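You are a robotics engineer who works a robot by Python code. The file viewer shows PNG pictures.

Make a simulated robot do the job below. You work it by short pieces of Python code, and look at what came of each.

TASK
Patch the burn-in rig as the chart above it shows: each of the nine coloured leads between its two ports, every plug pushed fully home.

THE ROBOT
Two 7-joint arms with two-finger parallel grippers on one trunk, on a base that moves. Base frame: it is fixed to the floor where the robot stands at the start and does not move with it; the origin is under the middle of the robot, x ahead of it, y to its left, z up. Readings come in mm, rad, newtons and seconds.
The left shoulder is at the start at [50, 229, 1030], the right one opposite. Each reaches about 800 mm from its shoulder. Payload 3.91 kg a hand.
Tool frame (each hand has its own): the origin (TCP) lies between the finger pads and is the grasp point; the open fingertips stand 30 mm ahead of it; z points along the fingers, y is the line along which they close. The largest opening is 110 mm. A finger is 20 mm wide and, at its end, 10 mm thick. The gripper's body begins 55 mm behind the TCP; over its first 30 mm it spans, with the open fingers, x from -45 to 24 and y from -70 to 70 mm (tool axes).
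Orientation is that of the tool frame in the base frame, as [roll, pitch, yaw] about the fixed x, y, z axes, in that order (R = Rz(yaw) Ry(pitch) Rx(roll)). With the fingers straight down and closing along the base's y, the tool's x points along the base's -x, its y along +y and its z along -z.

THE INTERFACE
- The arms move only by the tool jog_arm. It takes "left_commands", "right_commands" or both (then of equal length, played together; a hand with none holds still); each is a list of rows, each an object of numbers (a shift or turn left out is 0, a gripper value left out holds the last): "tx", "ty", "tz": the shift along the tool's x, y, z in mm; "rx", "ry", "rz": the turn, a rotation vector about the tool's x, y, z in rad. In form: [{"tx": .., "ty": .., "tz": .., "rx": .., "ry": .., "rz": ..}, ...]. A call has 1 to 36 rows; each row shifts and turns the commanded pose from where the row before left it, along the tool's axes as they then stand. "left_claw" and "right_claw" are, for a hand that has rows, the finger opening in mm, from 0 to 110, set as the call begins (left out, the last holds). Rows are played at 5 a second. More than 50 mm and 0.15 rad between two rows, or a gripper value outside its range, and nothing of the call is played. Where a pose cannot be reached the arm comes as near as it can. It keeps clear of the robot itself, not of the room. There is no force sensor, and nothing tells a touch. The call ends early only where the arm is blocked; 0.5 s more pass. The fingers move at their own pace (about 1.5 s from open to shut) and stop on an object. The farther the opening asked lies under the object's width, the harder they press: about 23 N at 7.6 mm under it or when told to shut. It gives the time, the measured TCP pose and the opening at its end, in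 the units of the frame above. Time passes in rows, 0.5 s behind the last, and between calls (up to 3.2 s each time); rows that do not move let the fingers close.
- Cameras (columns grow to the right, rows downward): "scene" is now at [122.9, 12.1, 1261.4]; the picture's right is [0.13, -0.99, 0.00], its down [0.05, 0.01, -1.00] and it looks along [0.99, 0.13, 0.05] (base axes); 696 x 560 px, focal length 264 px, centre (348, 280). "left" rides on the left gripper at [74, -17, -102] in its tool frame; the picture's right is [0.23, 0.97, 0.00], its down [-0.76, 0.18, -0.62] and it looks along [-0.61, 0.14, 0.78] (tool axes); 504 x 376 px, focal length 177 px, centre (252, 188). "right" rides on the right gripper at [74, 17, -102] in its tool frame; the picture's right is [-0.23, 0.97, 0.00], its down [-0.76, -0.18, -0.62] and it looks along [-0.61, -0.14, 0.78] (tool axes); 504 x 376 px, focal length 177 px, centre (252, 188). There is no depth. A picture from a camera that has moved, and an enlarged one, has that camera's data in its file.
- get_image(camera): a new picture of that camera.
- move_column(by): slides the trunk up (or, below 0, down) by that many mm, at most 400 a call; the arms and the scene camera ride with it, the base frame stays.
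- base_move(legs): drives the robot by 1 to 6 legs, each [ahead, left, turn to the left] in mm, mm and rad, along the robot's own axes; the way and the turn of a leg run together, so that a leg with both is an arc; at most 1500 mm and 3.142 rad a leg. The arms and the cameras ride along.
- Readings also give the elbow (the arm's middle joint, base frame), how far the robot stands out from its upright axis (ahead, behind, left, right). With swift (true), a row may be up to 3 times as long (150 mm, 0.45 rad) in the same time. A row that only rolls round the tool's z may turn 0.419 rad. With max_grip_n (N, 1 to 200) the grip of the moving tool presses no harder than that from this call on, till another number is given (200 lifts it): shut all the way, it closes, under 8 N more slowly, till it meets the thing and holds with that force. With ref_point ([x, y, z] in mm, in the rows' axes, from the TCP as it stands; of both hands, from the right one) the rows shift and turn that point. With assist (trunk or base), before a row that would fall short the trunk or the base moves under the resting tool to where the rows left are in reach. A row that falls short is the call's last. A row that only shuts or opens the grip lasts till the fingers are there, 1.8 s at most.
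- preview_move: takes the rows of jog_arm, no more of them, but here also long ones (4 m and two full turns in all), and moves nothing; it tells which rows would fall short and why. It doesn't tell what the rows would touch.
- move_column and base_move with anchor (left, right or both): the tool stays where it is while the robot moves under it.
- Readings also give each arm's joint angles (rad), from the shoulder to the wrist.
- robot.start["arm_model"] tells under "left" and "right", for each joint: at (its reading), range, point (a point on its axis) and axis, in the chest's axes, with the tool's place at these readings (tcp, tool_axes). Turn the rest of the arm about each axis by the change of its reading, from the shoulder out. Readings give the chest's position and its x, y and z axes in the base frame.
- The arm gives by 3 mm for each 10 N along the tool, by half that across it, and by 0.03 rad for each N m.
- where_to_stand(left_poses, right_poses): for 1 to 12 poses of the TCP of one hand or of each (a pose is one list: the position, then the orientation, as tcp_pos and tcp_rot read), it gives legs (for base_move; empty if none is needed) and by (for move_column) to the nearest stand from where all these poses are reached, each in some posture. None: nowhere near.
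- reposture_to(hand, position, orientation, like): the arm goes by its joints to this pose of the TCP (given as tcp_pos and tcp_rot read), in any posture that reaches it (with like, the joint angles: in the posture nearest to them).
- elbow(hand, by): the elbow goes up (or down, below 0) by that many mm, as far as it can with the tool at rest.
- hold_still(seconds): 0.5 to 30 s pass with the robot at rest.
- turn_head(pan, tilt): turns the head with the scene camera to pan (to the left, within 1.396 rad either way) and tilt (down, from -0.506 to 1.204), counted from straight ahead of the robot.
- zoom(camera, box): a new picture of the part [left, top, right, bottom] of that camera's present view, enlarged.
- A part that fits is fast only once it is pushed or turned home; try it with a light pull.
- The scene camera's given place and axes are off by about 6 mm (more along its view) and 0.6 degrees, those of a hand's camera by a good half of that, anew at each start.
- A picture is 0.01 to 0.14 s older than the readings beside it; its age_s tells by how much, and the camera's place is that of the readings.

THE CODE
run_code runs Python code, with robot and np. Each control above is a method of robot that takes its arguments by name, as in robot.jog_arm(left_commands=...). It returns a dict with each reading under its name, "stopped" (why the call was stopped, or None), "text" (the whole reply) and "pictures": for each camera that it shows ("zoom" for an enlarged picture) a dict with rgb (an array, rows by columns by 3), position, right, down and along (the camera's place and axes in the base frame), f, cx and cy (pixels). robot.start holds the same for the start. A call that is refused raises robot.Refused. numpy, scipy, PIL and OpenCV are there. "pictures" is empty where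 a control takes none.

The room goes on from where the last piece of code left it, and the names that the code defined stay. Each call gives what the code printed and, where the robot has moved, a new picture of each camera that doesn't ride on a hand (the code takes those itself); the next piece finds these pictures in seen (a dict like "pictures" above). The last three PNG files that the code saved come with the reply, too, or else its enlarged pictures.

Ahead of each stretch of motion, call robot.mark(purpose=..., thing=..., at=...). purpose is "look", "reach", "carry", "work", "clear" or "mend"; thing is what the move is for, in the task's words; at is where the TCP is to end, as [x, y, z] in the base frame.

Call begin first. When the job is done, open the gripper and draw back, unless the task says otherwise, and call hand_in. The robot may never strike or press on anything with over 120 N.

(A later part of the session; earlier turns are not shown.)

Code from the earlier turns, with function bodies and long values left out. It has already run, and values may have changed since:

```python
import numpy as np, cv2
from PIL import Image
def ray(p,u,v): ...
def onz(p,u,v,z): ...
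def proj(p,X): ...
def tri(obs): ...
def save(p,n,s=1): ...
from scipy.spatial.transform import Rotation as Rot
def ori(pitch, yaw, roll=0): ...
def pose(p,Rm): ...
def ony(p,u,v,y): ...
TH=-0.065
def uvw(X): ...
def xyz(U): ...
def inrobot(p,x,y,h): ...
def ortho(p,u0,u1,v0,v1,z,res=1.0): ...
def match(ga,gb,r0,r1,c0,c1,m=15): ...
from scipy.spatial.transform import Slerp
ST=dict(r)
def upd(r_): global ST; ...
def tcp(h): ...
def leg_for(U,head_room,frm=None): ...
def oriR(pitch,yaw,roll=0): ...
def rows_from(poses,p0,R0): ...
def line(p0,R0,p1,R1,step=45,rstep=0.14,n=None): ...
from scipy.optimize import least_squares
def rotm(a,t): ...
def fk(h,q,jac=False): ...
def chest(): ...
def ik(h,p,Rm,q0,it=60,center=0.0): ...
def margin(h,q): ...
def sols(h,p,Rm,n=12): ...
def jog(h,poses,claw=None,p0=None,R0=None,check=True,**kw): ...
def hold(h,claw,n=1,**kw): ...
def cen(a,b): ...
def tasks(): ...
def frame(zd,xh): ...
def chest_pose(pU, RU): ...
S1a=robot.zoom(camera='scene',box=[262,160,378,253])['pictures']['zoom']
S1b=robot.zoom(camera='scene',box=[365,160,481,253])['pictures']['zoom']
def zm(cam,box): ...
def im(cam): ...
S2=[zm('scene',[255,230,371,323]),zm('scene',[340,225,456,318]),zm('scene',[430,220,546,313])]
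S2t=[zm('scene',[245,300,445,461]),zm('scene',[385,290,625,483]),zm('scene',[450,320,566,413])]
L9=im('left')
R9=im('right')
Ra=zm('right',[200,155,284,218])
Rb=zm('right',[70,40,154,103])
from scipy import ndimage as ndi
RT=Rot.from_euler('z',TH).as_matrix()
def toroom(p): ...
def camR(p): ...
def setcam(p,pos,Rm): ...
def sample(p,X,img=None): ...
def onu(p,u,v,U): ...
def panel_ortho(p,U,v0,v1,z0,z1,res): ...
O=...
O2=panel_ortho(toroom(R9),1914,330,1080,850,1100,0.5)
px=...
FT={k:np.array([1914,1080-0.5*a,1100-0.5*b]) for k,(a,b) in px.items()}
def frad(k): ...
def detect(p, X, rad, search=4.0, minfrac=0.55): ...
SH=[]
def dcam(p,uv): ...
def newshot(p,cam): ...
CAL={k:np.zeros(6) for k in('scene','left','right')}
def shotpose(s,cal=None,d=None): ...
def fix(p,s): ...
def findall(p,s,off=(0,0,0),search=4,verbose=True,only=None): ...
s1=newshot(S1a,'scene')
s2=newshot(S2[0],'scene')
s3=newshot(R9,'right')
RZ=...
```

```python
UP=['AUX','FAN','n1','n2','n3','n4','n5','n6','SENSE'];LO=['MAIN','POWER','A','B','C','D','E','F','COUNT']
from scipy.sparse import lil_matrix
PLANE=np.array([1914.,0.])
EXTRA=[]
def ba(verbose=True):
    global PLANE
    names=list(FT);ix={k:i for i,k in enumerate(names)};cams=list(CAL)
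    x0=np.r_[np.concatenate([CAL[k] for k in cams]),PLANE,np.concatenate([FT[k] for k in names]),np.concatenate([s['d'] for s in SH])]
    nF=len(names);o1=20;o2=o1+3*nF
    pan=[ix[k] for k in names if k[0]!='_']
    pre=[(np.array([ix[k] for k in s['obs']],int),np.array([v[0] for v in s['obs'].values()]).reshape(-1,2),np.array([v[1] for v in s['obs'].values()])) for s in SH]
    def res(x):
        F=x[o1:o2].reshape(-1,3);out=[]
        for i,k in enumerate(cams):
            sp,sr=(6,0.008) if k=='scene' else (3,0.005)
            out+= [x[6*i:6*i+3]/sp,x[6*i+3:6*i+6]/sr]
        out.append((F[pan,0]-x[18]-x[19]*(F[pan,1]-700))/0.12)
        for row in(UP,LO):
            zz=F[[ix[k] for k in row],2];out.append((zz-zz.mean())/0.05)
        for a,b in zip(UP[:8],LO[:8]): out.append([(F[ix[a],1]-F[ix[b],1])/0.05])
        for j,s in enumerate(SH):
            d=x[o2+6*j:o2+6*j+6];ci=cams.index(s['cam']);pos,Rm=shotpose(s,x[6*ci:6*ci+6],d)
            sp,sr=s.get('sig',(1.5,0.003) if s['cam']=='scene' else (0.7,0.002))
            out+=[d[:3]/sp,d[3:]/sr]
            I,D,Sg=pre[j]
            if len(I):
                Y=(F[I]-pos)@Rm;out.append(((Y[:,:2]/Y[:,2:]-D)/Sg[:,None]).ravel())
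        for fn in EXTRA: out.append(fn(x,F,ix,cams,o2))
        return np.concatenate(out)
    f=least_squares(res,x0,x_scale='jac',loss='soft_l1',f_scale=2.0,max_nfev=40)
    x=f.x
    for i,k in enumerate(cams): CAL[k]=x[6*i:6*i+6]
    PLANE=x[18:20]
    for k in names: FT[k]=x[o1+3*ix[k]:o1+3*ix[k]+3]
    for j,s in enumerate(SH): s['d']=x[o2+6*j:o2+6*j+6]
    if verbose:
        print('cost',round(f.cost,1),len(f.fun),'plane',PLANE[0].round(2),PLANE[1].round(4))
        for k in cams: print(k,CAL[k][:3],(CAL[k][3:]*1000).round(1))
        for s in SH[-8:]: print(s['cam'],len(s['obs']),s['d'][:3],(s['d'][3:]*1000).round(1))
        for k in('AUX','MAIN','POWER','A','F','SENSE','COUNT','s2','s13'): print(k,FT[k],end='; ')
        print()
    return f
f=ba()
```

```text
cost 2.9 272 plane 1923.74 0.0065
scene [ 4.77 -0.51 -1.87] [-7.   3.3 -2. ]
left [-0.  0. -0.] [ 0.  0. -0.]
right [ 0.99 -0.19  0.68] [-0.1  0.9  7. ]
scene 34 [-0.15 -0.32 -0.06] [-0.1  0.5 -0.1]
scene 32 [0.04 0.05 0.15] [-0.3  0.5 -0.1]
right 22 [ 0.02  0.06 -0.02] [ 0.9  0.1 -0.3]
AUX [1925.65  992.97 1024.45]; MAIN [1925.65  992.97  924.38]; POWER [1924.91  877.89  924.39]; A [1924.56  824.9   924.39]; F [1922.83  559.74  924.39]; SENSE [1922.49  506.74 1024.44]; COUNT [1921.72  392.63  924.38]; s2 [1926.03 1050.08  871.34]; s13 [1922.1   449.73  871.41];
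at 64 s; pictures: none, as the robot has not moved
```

```python
from scipy.spatial import ConvexHull
def axis(yaw,pit=0): return np.array([np.cos(yaw)*np.cos(pit),np.sin(yaw)*np.cos(pit),np.sin(pit)])
def perp(a):
    e1=np.cross([0,0,1.],a);e1/=np.linalg.norm(e1);return e1,np.cross(a,e1)
def profile(R,Lb,b=0.8):  # (s along the axis from the front face, radius)
    return [(0,R-b),(-b*0.3,R-b*0.3),(-b,R),(-Lb+b,R),(-Lb+b*0.3,R-b*0.3),(-Lb,R-b)]
def pinprof(rp,Lp): return [(0,rp)]+[(Lp-rp+rp*np.sin(t),rp*np.cos(t)) for t in np.linspace(0,1.5,6)]
ANG=np.linspace(0,2*np.pi,48,endpoint=False)
def solid(F,a,prof):
    e1,e2=perp(a);return np.concatenate([F+a*s+r*(np.cos(ANG)[:,None]*e1+np.sin(ANG)[:,None]*e2) for s,r in prof])
def outline(p,F,a,prof,step=3):
    uv=proj(p,solid(F,a,prof));h=uv[ConvexHull(uv).vertices];h=np.vstack([h,h[:1]])
    L=np.r_[0,np.cumsum(np.linalg.norm(np.diff(h,axis=0),axis=1))];t=np.arange(0,L[-1],step)
    P=np.stack([np.interp(t,L,h[:,0]),np.interp(t,L,h[:,1])],1);T=np.roll(P,-1,0)-np.roll(P,1,0);T/=np.linalg.norm(T,axis=1)[:,None]
    return P,np.stack([T[:,1],-T[:,0]],1),h
def inside(h,P,m=0): return np.array([cv2.pointPolygonTest(h.astype(np.float32),(float(x),float(y)),True)>-m for x,y in P])
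def chroma(rgb):
    x=np.log(rgb.astype(np.float32)+12);l=x.mean(2,keepdims=True);return cv2.GaussianBlur(np.concatenate([(x-l)*2.0,l*0.8],2),(0,0),0.8)
def edges(img,P,N,w):
    t=np.arange(-w,w+.01,0.5);Q=(P[:,None]+N[:,None]*t[None,:,None]).astype(np.float32)
    pr=cv2.remap(img,Q[...,0]-.5,Q[...,1]-.5,cv2.INTER_LINEAR,borderMode=cv2.BORDER_REPLICATE)
    g=np.linalg.norm(pr[:,4:]-pr[:,:-4],axis=2);tt=t[2:-2];gw=g*np.exp(-0.5*(tt/(w*0.9))**2);i=np.clip(gw.argmax(1),1,len(tt)-2);k=np.arange(len(P))
    a,b,c=g[k,i-1],g[k,i],g[k,i+1];off=np.clip(0.5*(a-c)/np.minimum(a-2*b+c,-1e-6),-1,1)
    return P+N*(tt[i]+off*0.5)[:,None],b
def fitplug(views,x0,model,prior=None,ws=(2.5,1.2,0.6,0.4),pin=False,occl=None):
    # model(x)->F,a,R,Lb,rp,Lp ; views are corrected room cameras
    x=np.array(x0,float);imgs=[chroma(p['rgb']) for p in views]
    for w in ws:
        F,a,R,Lb,rp,Lp=model(x);data=[]
        for j,(p,img) in enumerate(zip(views,imgs)):
            sc=p['f']/((F-p['position'])@p['along']);H,W=img.shape[:2]
            hb=outline(p,F,a,profile(R,Lb))[2];hr=outline(p,F,a,[(-Lb,4.5),(-Lb-9,3.3),(-Lb-25,2.5)])[2];hp=outline(p,F,a,pinprof(rp,Lp))[2]
            for part in ((0,1) if pin else (0,)):
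                P,N,_=outline(p,F,a,profile(R,Lb) if part==0 else pinprof(rp,Lp),max(1.5,sc*0.5))
                ok=(P[:,0]>3)&(P[:,0]<W-3)&(P[:,1]>3)&(P[:,1]<H-3)
                ok&= ~inside(hr,P,sc*.7)&~inside(hp,P,sc*.7) if part==0 else ~inside(hb,P,sc*.7)
                if occl is not None:
                    for ho in occl(p): ok&=~inside(ho,P,sc*1.0)
                if ok.sum()<3: continue
                E,g=edges(img,P[ok],N[ok],max(2.5,w*sc*(1 if part==0 else .6)));good=g>0.06
                data.append((p,part,E[good],N[ok][good],sc,j))
        def res(x):
            F,a,R,Lb,rp,Lp=model(x);out=[]
            for p,part,E,N,sc,j in data:
                uv=proj(p,solid(F,a,profile(R,Lb) if part==0 else pinprof(rp,Lp)))
                out.append(((uv@N.T).max(0)-(E*N).sum(1))/sc/0.15)
            if prior is not None: out.append(prior(x))
            return np.concatenate(out)
        f=least_squares(res,x,loss='cauchy' if w<1.5 else 'soft_l1',f_scale=max(1,w*2),diff_step=None,x_scale='jac');x=f.x
    return x,data,float(np.mean(np.abs(f.fun)<2))
def overlay(p,F,a,R,Lb,rp,Lp,data=None,s=2,crop=True,extra=None):
    img=cv2.resize(p['rgb'],None,fx=s,fy=s,interpolation=cv2.INTER_CUBIC);hs=[]
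    for prof in(profile(R,Lb),pinprof(rp,Lp)):
        h=outline(p,F,a,prof)[2];hs.append(h);cv2.polylines(img,[np.round((h*s-.5)*16).astype(np.int32)],True,(0,255,255),1,cv2.LINE_AA,4)
    for h in extra or []: cv2.polylines(img,[np.round((h*s-.5)*16).astype(np.int32)],True,(255,0,255),1,cv2.LINE_AA,4)
    if crop:
        h=np.vstack(hs)*s;c_=(h.min(0)+h.max(0))/2;d=int(max(h.max(0)-h.min(0))*0.8)
        img=cv2.getRectSubPix(img,(2*d,2*d),(float(c_[0]),float(c_[1])));img=cv2.resize(img,(560,560),interpolation=cv2.INTER_AREA if d>280 else cv2.INTER_CUBIC)
    return img
def look(cam,s,X,half=None,mm=40):
    # zoom on room point X as the calibrated camera sees it
    f0,cx,cy=(264,348,280) if cam=='scene' else (177,252,188)
    q=setcam(dict(f=f0,cx=cx,cy=cy),*shotpose(s));uv=proj(q,X);dep=(X-q['position'])@q['along']
    hw=max(cx/6,mm*f0/dep*cx/cy) if half is None else half;hh=hw*cy/cx
    x0=np.clip(uv[0]-hw,0,2*cx-2*hw);y0=np.clip(uv[1]-hh,0,2*cy-2*hh)
    return fix(zm(cam,[x0,y0,x0+2*hw,y0+2*hh]),s)
ZT=864.4
Rbq=fix(Rb,s3)
F0=onz(Rbq,270/2,430/2,ZT+7);B0=onz(Rbq,490/2,320/2,ZT+7);print(F0,B0,np.linalg.norm(F0-B0))
Sb=look('scene',s2,F0)
mdl=lambda x:(x[:3],axis(x[3]),x[4],x[5],x[6],x[7])
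x,data,q=fitplug([Rbq,Sb],[*F0,np.arctan2(*(F0-B0)[1::-1]),7,30,2,14],mdl,pin=True,ws=(3,2,1.2,.6,.4))
print(x,q)
Image.fromarray(np.hstack([overlay(p,*mdl(x)) for p in(Rbq,Sb)])).save('o.png')
```

```text
[1746.94  359.03  871.4 ] [1734.81  387.15  871.4 ] 30.627777361492647
[1747.    360.68  870.78   -1.14    6.38   28.15    1.68   13.32] 1.0
at 64 s; pictures: o.png
```

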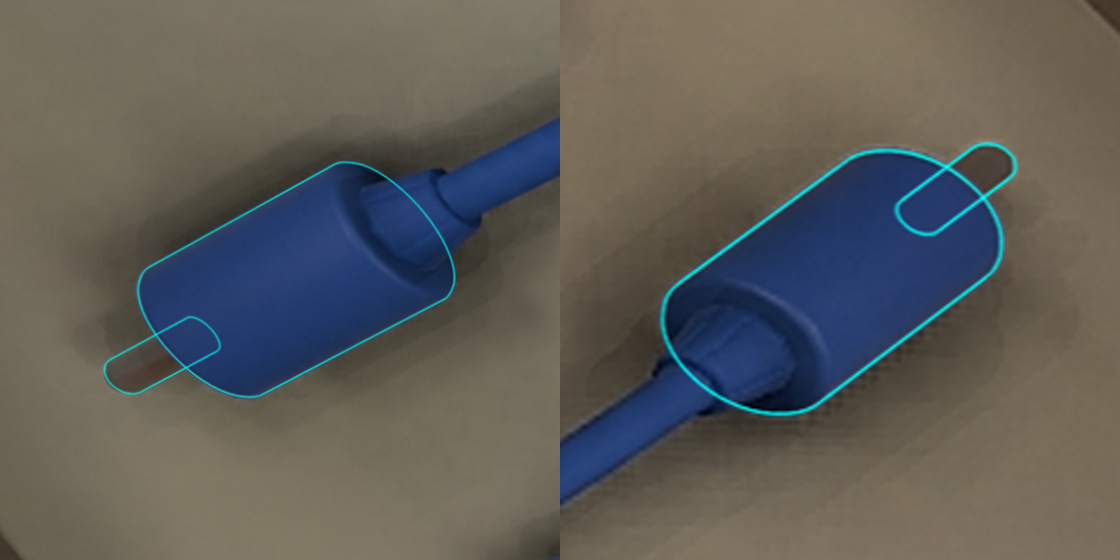

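```python
def tortho(p,u0,u1,v0,v1,z,res):
    U,V=np.meshgrid(np.arange(u1,u0,-res),np.arange(v1,v0,-res),indexing='ij');return sample(p,np.stack([U,V,np.full_like(U,z)],-1))
save(S2t[2],'a.png',1.7)
Rc=fix(zm('right',[180,0,310,97]),s3);Image.fromarray(Rc['rgb'][::-1,::-1]).resize((1260,940),Image.LANCZOS).save('b.png')
Sc=fix(zm('scene',[400,335,516,428]),s2);save(Sc,'c.png',1.5)
```

```text
at 64 s; pictures: a.png, b.png, c.png
```

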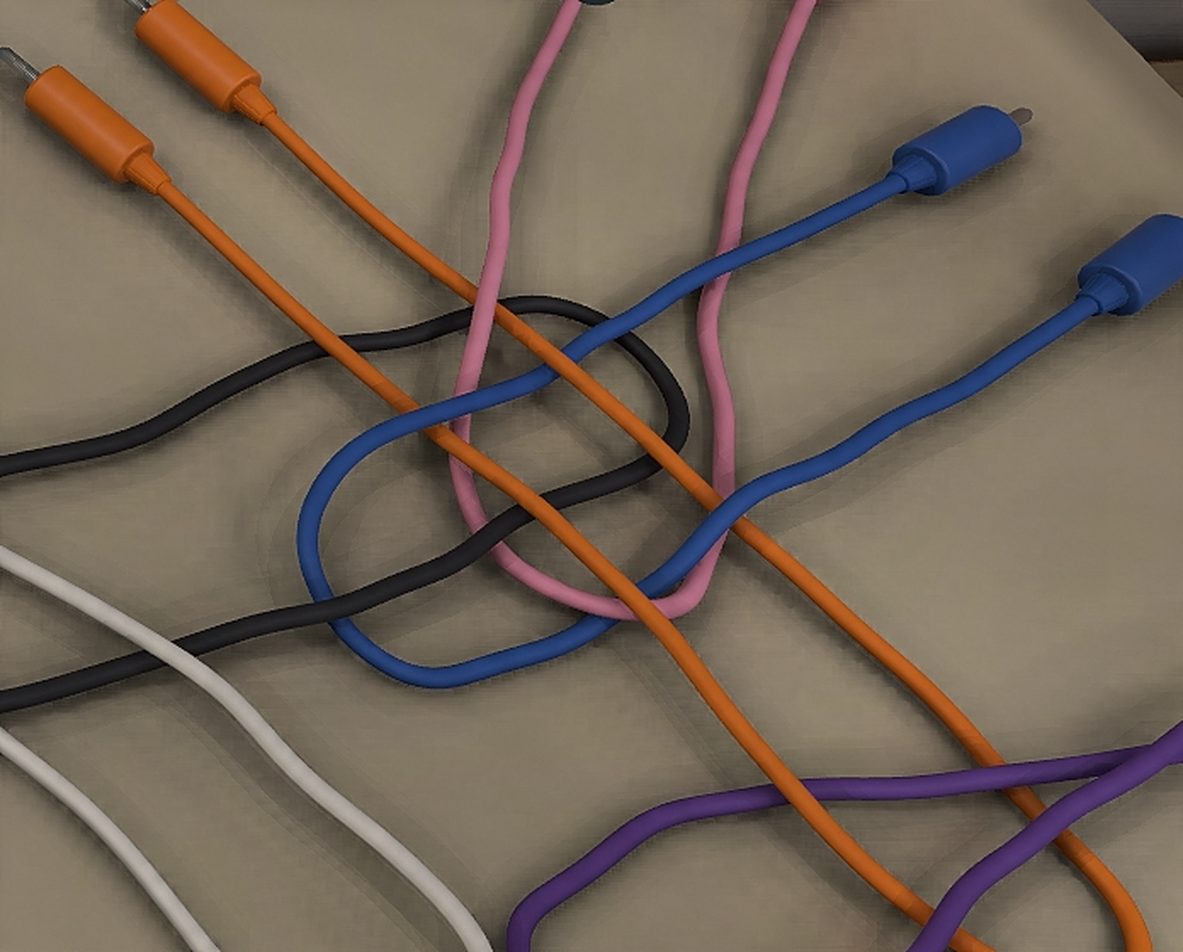

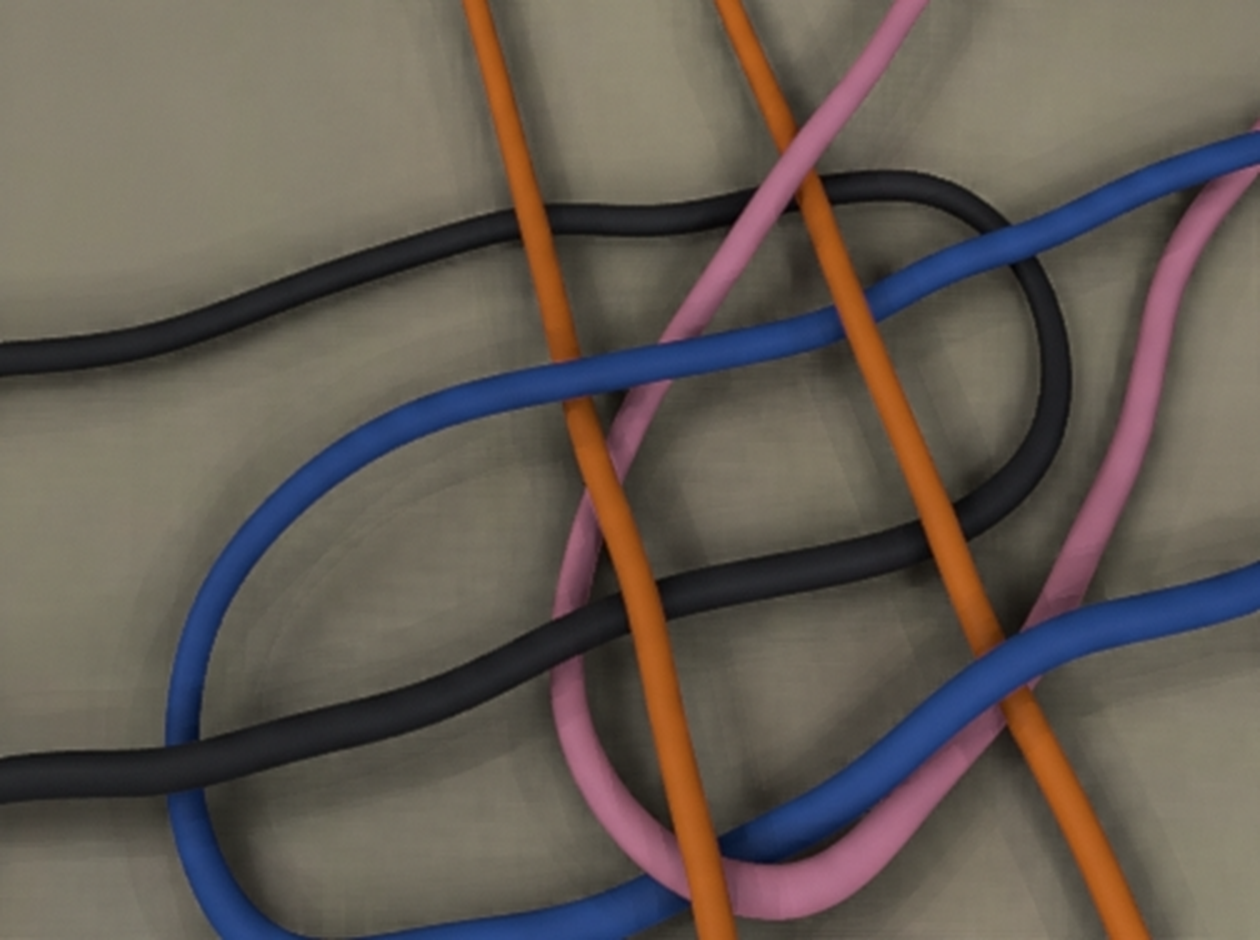

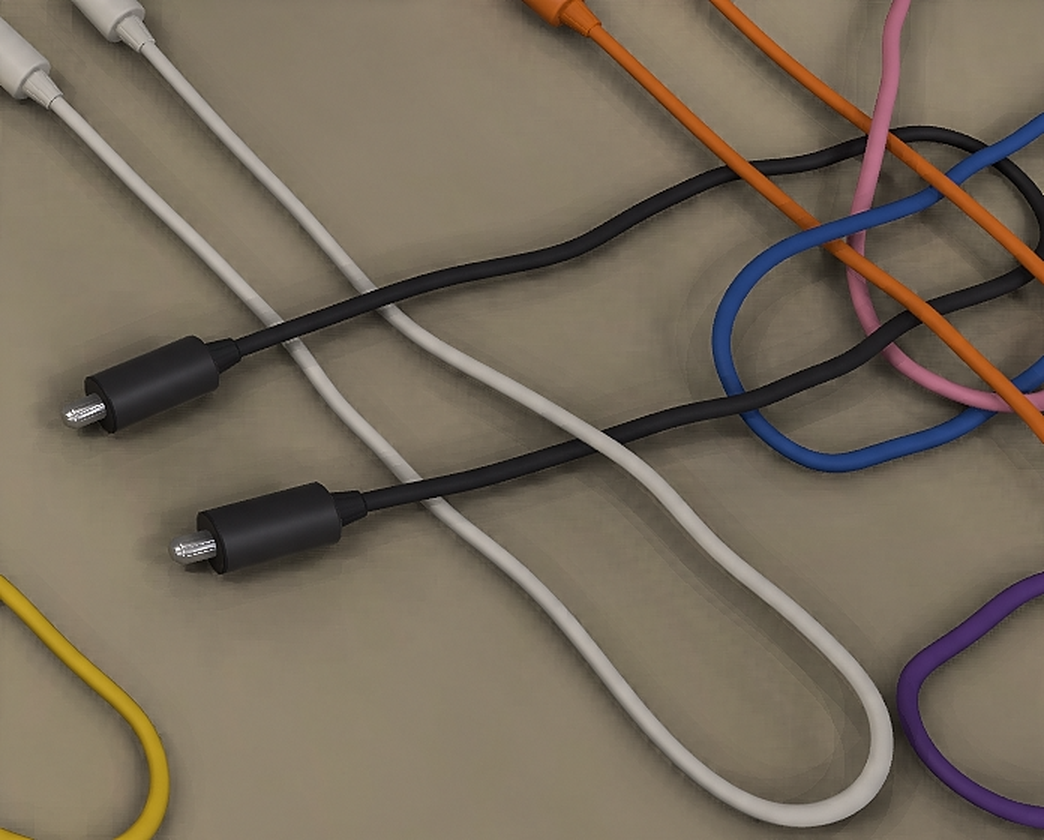

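```python
def tcpR(h='right'):
    p,Rm=tcp(h);return RT.T@p,RT.T@Rm
def shot_tcp(s):
    Q=Rot.from_rotvec(s['d'][3:]).as_matrix();return s['piv']+s['d'][:3],Q@s['Rt']
s3['Rt']=tcpR()[1]
def fingerbox(pt,Rt,w,sg,z0=8,t=10):
    return np.array([pt+Rt@np.array([x,sg*(w/2+y),z]) for x in(-10,10) for y in(0,t) for z in(z0,30)])
def drawbox(img,p,B,s):
    uv=proj(p,B)*s-.5
    for i in range(8):
        for b in(1,2,4):
            if i&b==0: cv2.line(img,tuple(np.round(uv[i]*16).astype(int)),tuple(np.round(uv[i|b]*16).astype(int)),(255,255,0),1,cv2.LINE_AA,4)
pt,Rt=shot_tcp(s3);ims=[]
for sg in(-1,1):
    B=fingerbox(pt,Rt,109.7,sg);z_=look('right',s3,B.mean(0),half=42);img=cv2.resize(z_['rgb'],None,fx=1.5,fy=1.5,interpolation=cv2.INTER_CUBIC);img=np.clip(img*1.6,0,255).astype(np.uint8);drawbox(img,z_,B,1.5);ims.append(img)
Image.fromarray(np.hstack(ims)).save('f.png')
O=np.zeros((860,1500,3),np.uint8)
for p in S2t[:2]: O=np.maximum(O,tortho(fix(p,s2),1510,1940,320,1070,870.8,0.5))
for v in range(350,1070,50): cv2.line(O,(int((1070-v)*2),0),(int((1070-v)*2),12),(255,255,255));cv2.putText(O,str(v),(int((1070-v)*2)-15,26),0,.45,(255,255,255))
for u in range(1550,1940,50): cv2.line(O,(0,int((1940-u)*2)),(12,int((1940-u)*2)),(255,255,255));cv2.putText(O,str(u),(14,int((1940-u)*2)+4),0,.45,(255,255,255))
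Image.fromarray(O).save('o.png')
```

```text
at 64 s; pictures: f.png, o.png
```

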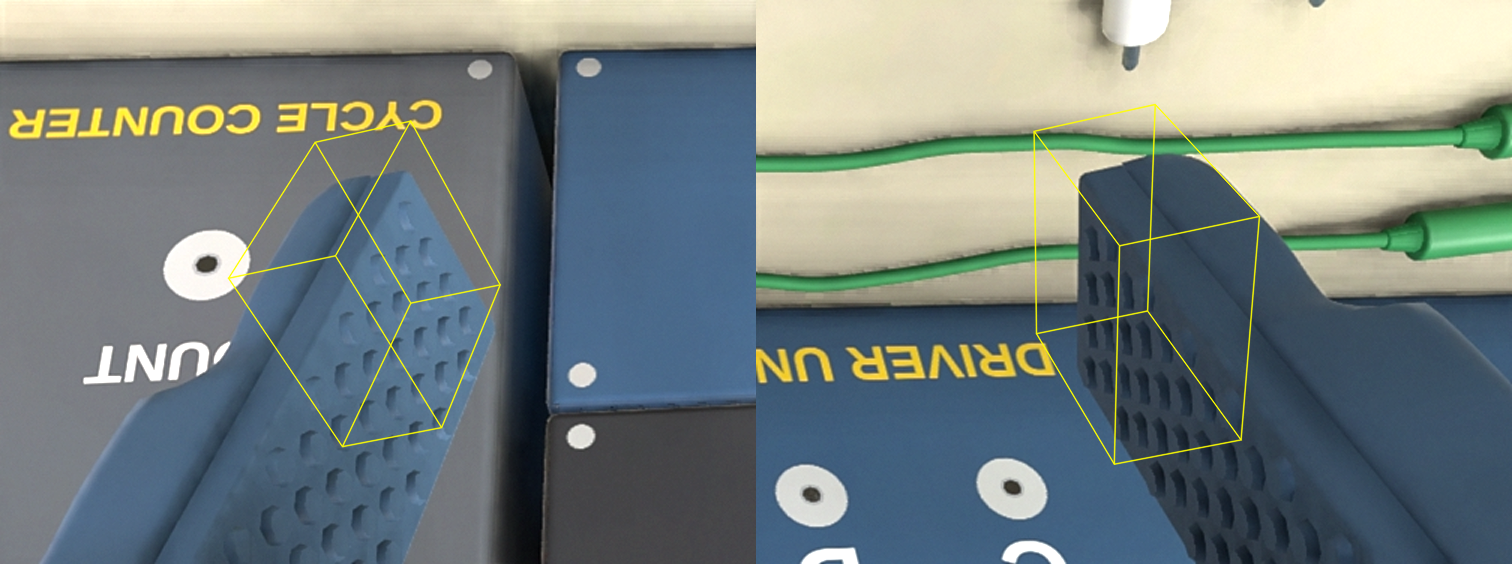

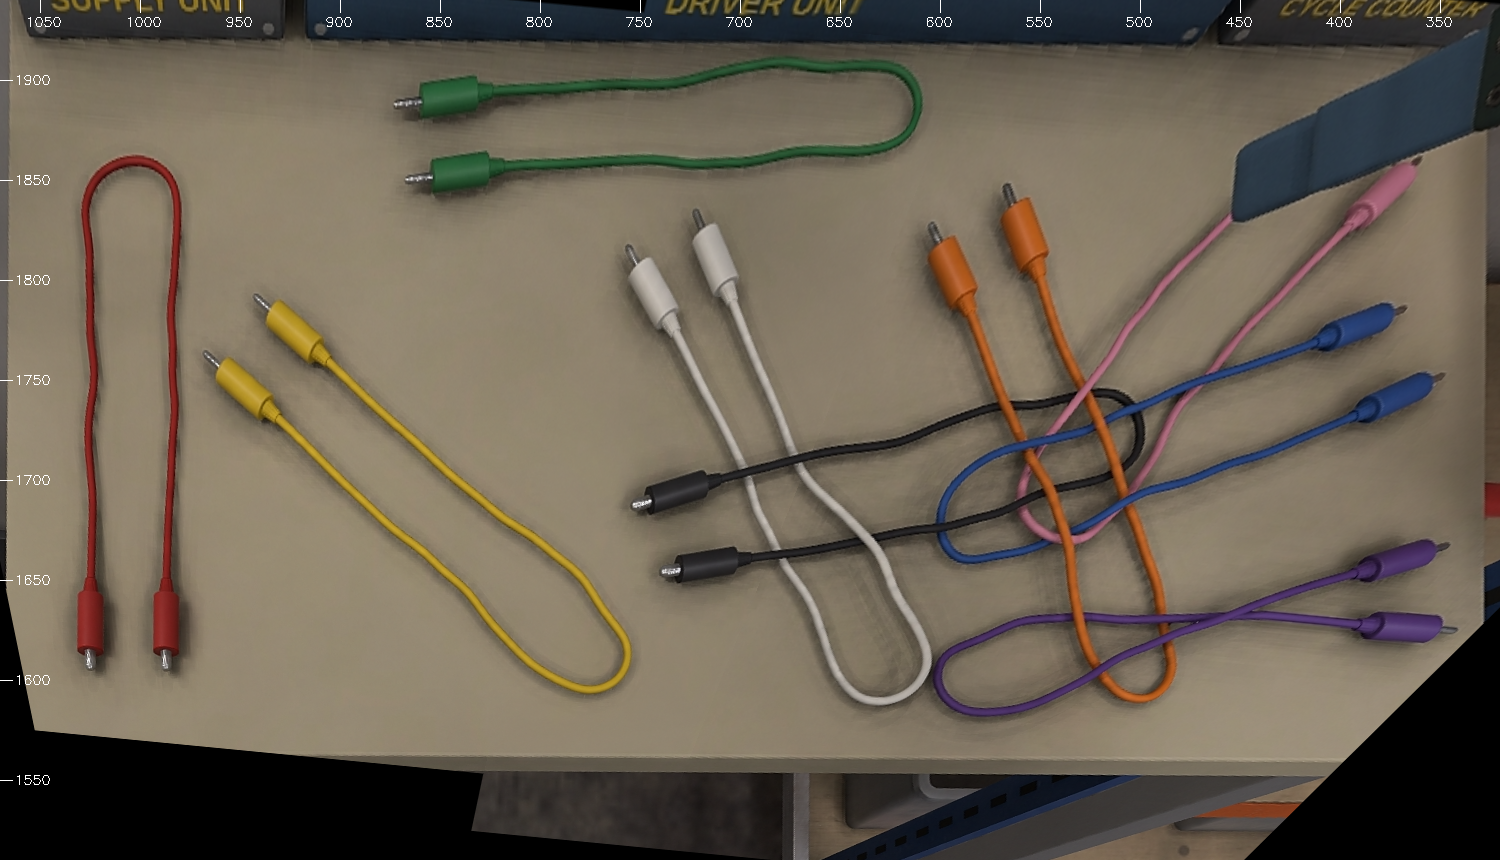

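```python
FZ=[]
for sg in(-1,1):
    B=fingerbox(pt,Rt,109.7,sg,z0=-10);z_=look('right',s3,B.mean(0),half=42);FZ.append(z_)
    img=cv2.resize(z_['rgb'],None,fx=2.5,fy=2.5,interpolation=cv2.INTER_CUBIC);img=np.clip(img*2.0,0,255).astype(np.uint8);Image.fromarray(img).save('f%d.png'%(sg+1))
s4=newshot(L9,'left');s4['Rt']=tcpR('left')[1]
ptl,Rtl=shot_tcp(s4);B=np.vstack([fingerbox(ptl,Rtl,44.6,sg) for sg in(-1,1)]);LZ=look('left',s4,B.mean(0),half=55)
img=cv2.resize(LZ['rgb'],None,fx=2.5,fy=2.5,interpolation=cv2.INTER_CUBIC);drawbox(img,LZ,B[:8],2.5);drawbox(img,LZ,B[8:],2.5);Image.fromarray(img).save('fl.png')
```

```text
at 64 s; pictures: f0.png, f2.png, fl.png
```

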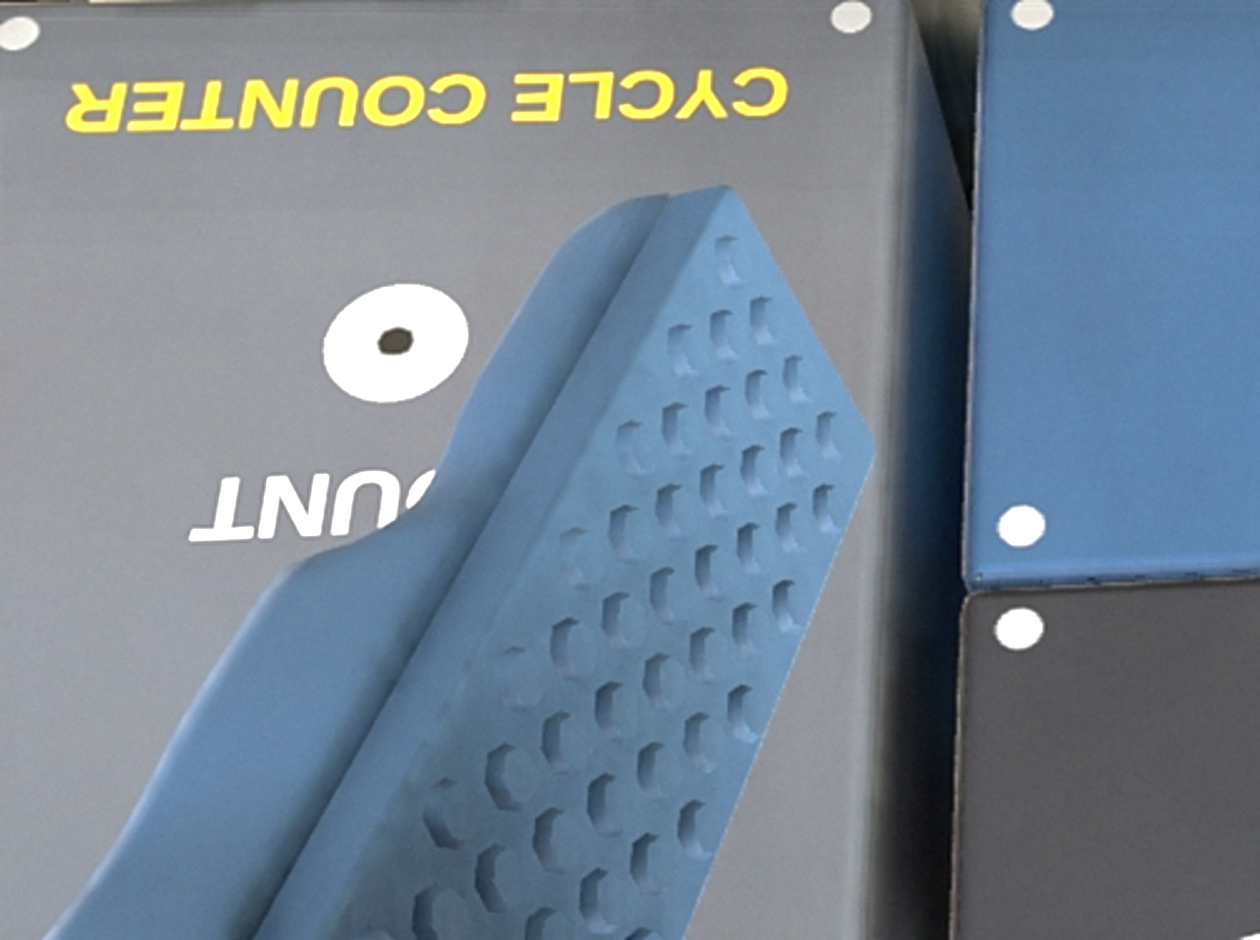

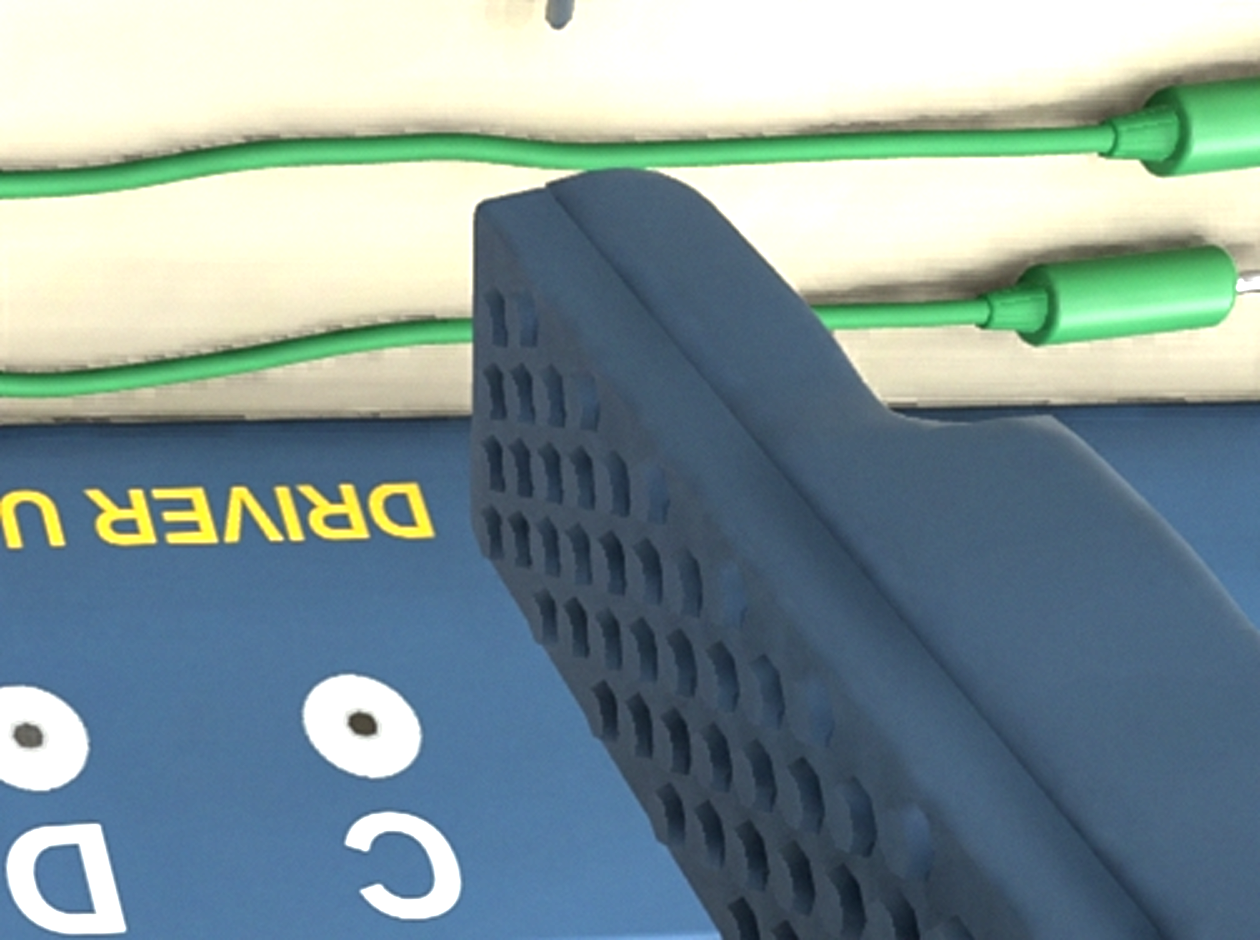

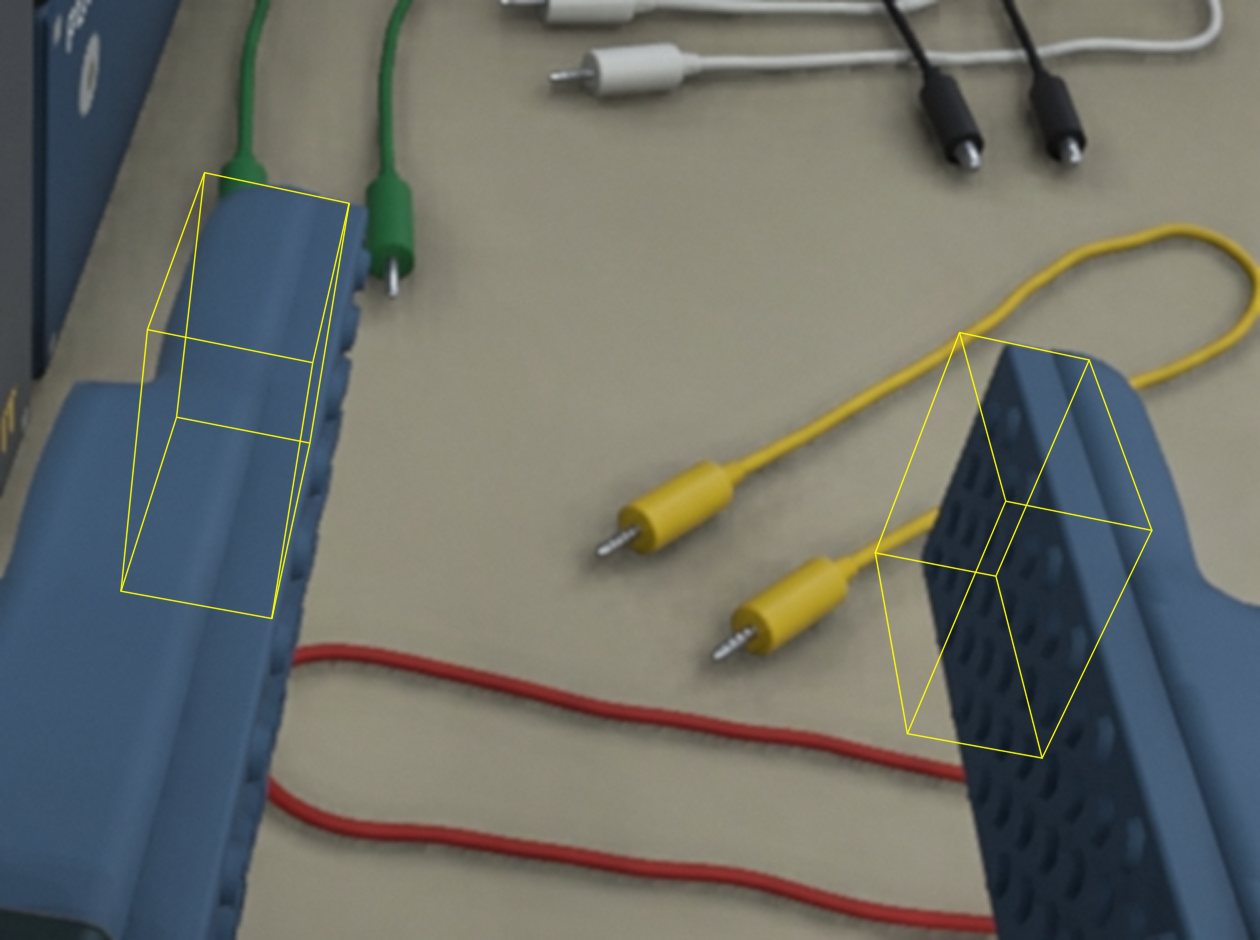

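```python
PR,PLb,PLp=6.45,28.0,13.6
ZT=864.3
def rpin(col): return 2.9 if col in('red','black') else 1.72
def fit_table(views,F0,yaw0,col='x',freez=False,pin=False,occl=None,ws=(3,2,1.2,.6,.4),freep=False):
    mdl=lambda x:(x[:3],axis(x[3],x[4]),PR,PLb,rpin(col),PLp)
    pr=lambda x:np.array([(x[2]-ZT-PR)/(3 if freez else 0.05),x[4]/(0.1 if freep else 0.004)])
    x,data,q=fitplug(views,[F0[0],F0[1],ZT+PR,yaw0,0],mdl,prior=pr,pin=pin,occl=occl,ws=ws)
    return x,q,[overlay(p,*mdl(x)) for p in views]
def grasp_pose(F,yaw,th=np.radians(25),fwd=27,clear=0.7,roll=0.0):
    a=axis(yaw);Rm=ori(th,yaw);down=30*np.cos(th)+10*np.sin(th)+clear-PR
    off=-a*fwd+np.array([0,0,down]);Q=Rot.from_rotvec(a*roll).as_matrix()
    return np.array(F)+Q@off,Q@Rm
def go(poses,claw=None,h='right',frm=None,**kw):
    # poses in room axes; rows are worked out from frm (best estimate of where the hand is)
    global CMD
    p0,R0=frm if frm is not None else CMD
    rows=rows_from(poses,p0,R0);assert len(rows)<=36,len(rows)
    t=robot.preview_move(**{h+'_commands':rows})['text']
    if 'every row is in reach' not in t: raise RuntimeError(t)
    a={h+'_commands':rows}
    if claw is not None: a[h+'_claw']=claw
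    r_=upd(robot.jog_arm(**a,**kw));CMD=(np.array(poses[-1][0],float),poses[-1][1])
    p,Rm=tcpR(h)
    print('t',r_['t'],'at',p,'read-cmd',p-CMD[0],(Rot.from_matrix(Rm@CMD[1].T).as_rotvec()*1000).round(),'w',r_[h+'_width'],'stopped',r_['stopped'],'q',np.round(r_[h+'_joint angles'],2).tolist())
    return r_
def path(keys,step=45,rstep=0.14,ease=True,smooth=12):
    # keys: [(p,R),...] with the start first; corners rounded; returns evenly paced poses
    P=[];Q=[]
    for (a,A),(b,B) in zip(keys[:-1],keys[1:]):
        n=max(2,int(max(np.linalg.norm(np.array(b)-a),np.linalg.norm(Rot.from_matrix(A.T@B).as_rotvec())*step/rstep)/2))
        for q,W in line(a,A,b,B,n=n): P.append(q);Q.append(W)
    P=np.array([keys[0][0]]+P,float);Q=[keys[0][1]]+Q
    if smooth and len(P)>4:
        k=min(len(P)-1,int(smooth*2));ext=np.vstack([2*P[0]-P[k:0:-1],P,2*P[-1]-P[-2:-k-2:-1]]);P=ndi.gaussian_filter1d(ext,smooth/2,axis=0)[k:-k];P[0]=keys[0][0];P[-1]=keys[-1][0]
    RQ=Rot.from_matrix(np.array(Q));dr=(RQ[:-1].inv()*RQ[1:]).magnitude()
    s=np.r_[0,np.cumsum(np.maximum(np.maximum(np.linalg.norm(np.diff(P,axis=0),axis=1)/step,dr/rstep),1e-6))]
    n=int(np.ceil(s[-1]+(1.0 if ease else 0)));w=np.ones(n)
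    if ease and n>2: w[0]=w[-1]=0.5
    t=np.minimum(np.cumsum(w)/w.sum()*s[-1],s[-1]);sl=Slerp(s,RQ)
    return [(np.array([np.interp(x,s,P[:,i]) for i in range(3)]),sl(x).as_matrix()) for x in t]
def mark(purpose,thing,U): robot.mark(purpose=purpose,thing=thing,at=[float(x) for x in RT@np.array(U,float)])
def shot(cam='right'):
    p=im(cam);s=newshot(p,cam);s['img']=p
    if cam!='scene': s['Rt']=tcpR(cam)[1];s['w']=ST[cam+'_width']
    return s
F0=np.array([1836,563,870.8])
x,q,ims=fit_table([look('scene',s2,F0-[12,3,0]),look('right',s3,F0-[12,3,0])],F0,0.27,freez=True,pin=True);print(x,q)
Image.fromarray(np.hstack(ims)).save('o.png')
```

```text
[1835.44  562.61  871.08    0.33    0.02] 0.5339805825242718
at 64 s; pictures: o.png
```

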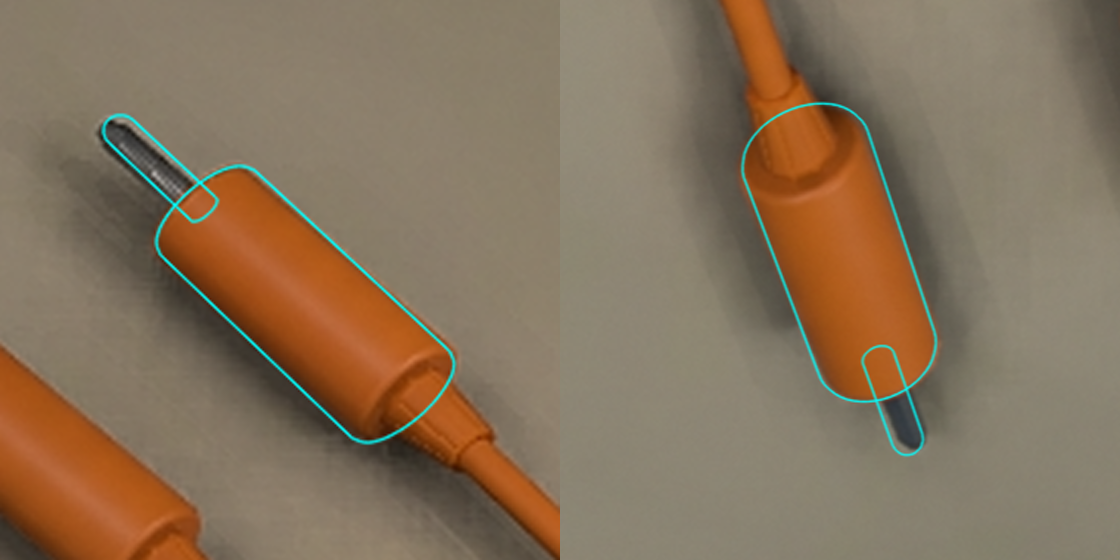

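```python
Fo,yo=x[:3].copy(),x[3]
G=grasp_pose(Fo,yo);H=(G[0]+[0,0,28],G[1])
CMD=shot_tcp(s3)
mark('reach','orange lead, first plug',G[0])
go(path([CMD,H]),claw=28)
s5=shot('right');s6=shot('scene');s7=shot('left')
save(s5['img'],'r.png',2)
Zp=look('right',s5,Fo-axis(yo)*10,half=60);save(Zp,'p.png',2.5)
pt,Rt=shot_tcp(s5);Zs=look('scene',s6,pt+[0,0,-20]);save(Zs,'s.png',1.5)
```

```text
t 65.4 at [1810.61  552.87  924.3 ] read-cmd [ 0.69 -0.91 -0.44] [-1. -0. -3.] w 27.8 stopped None q [1.25, 1.19, -1.47, 1.66, 1.36, -0.95, 0.18]
at 65 s; pictures: scene, r.png, p.png, s.png
```

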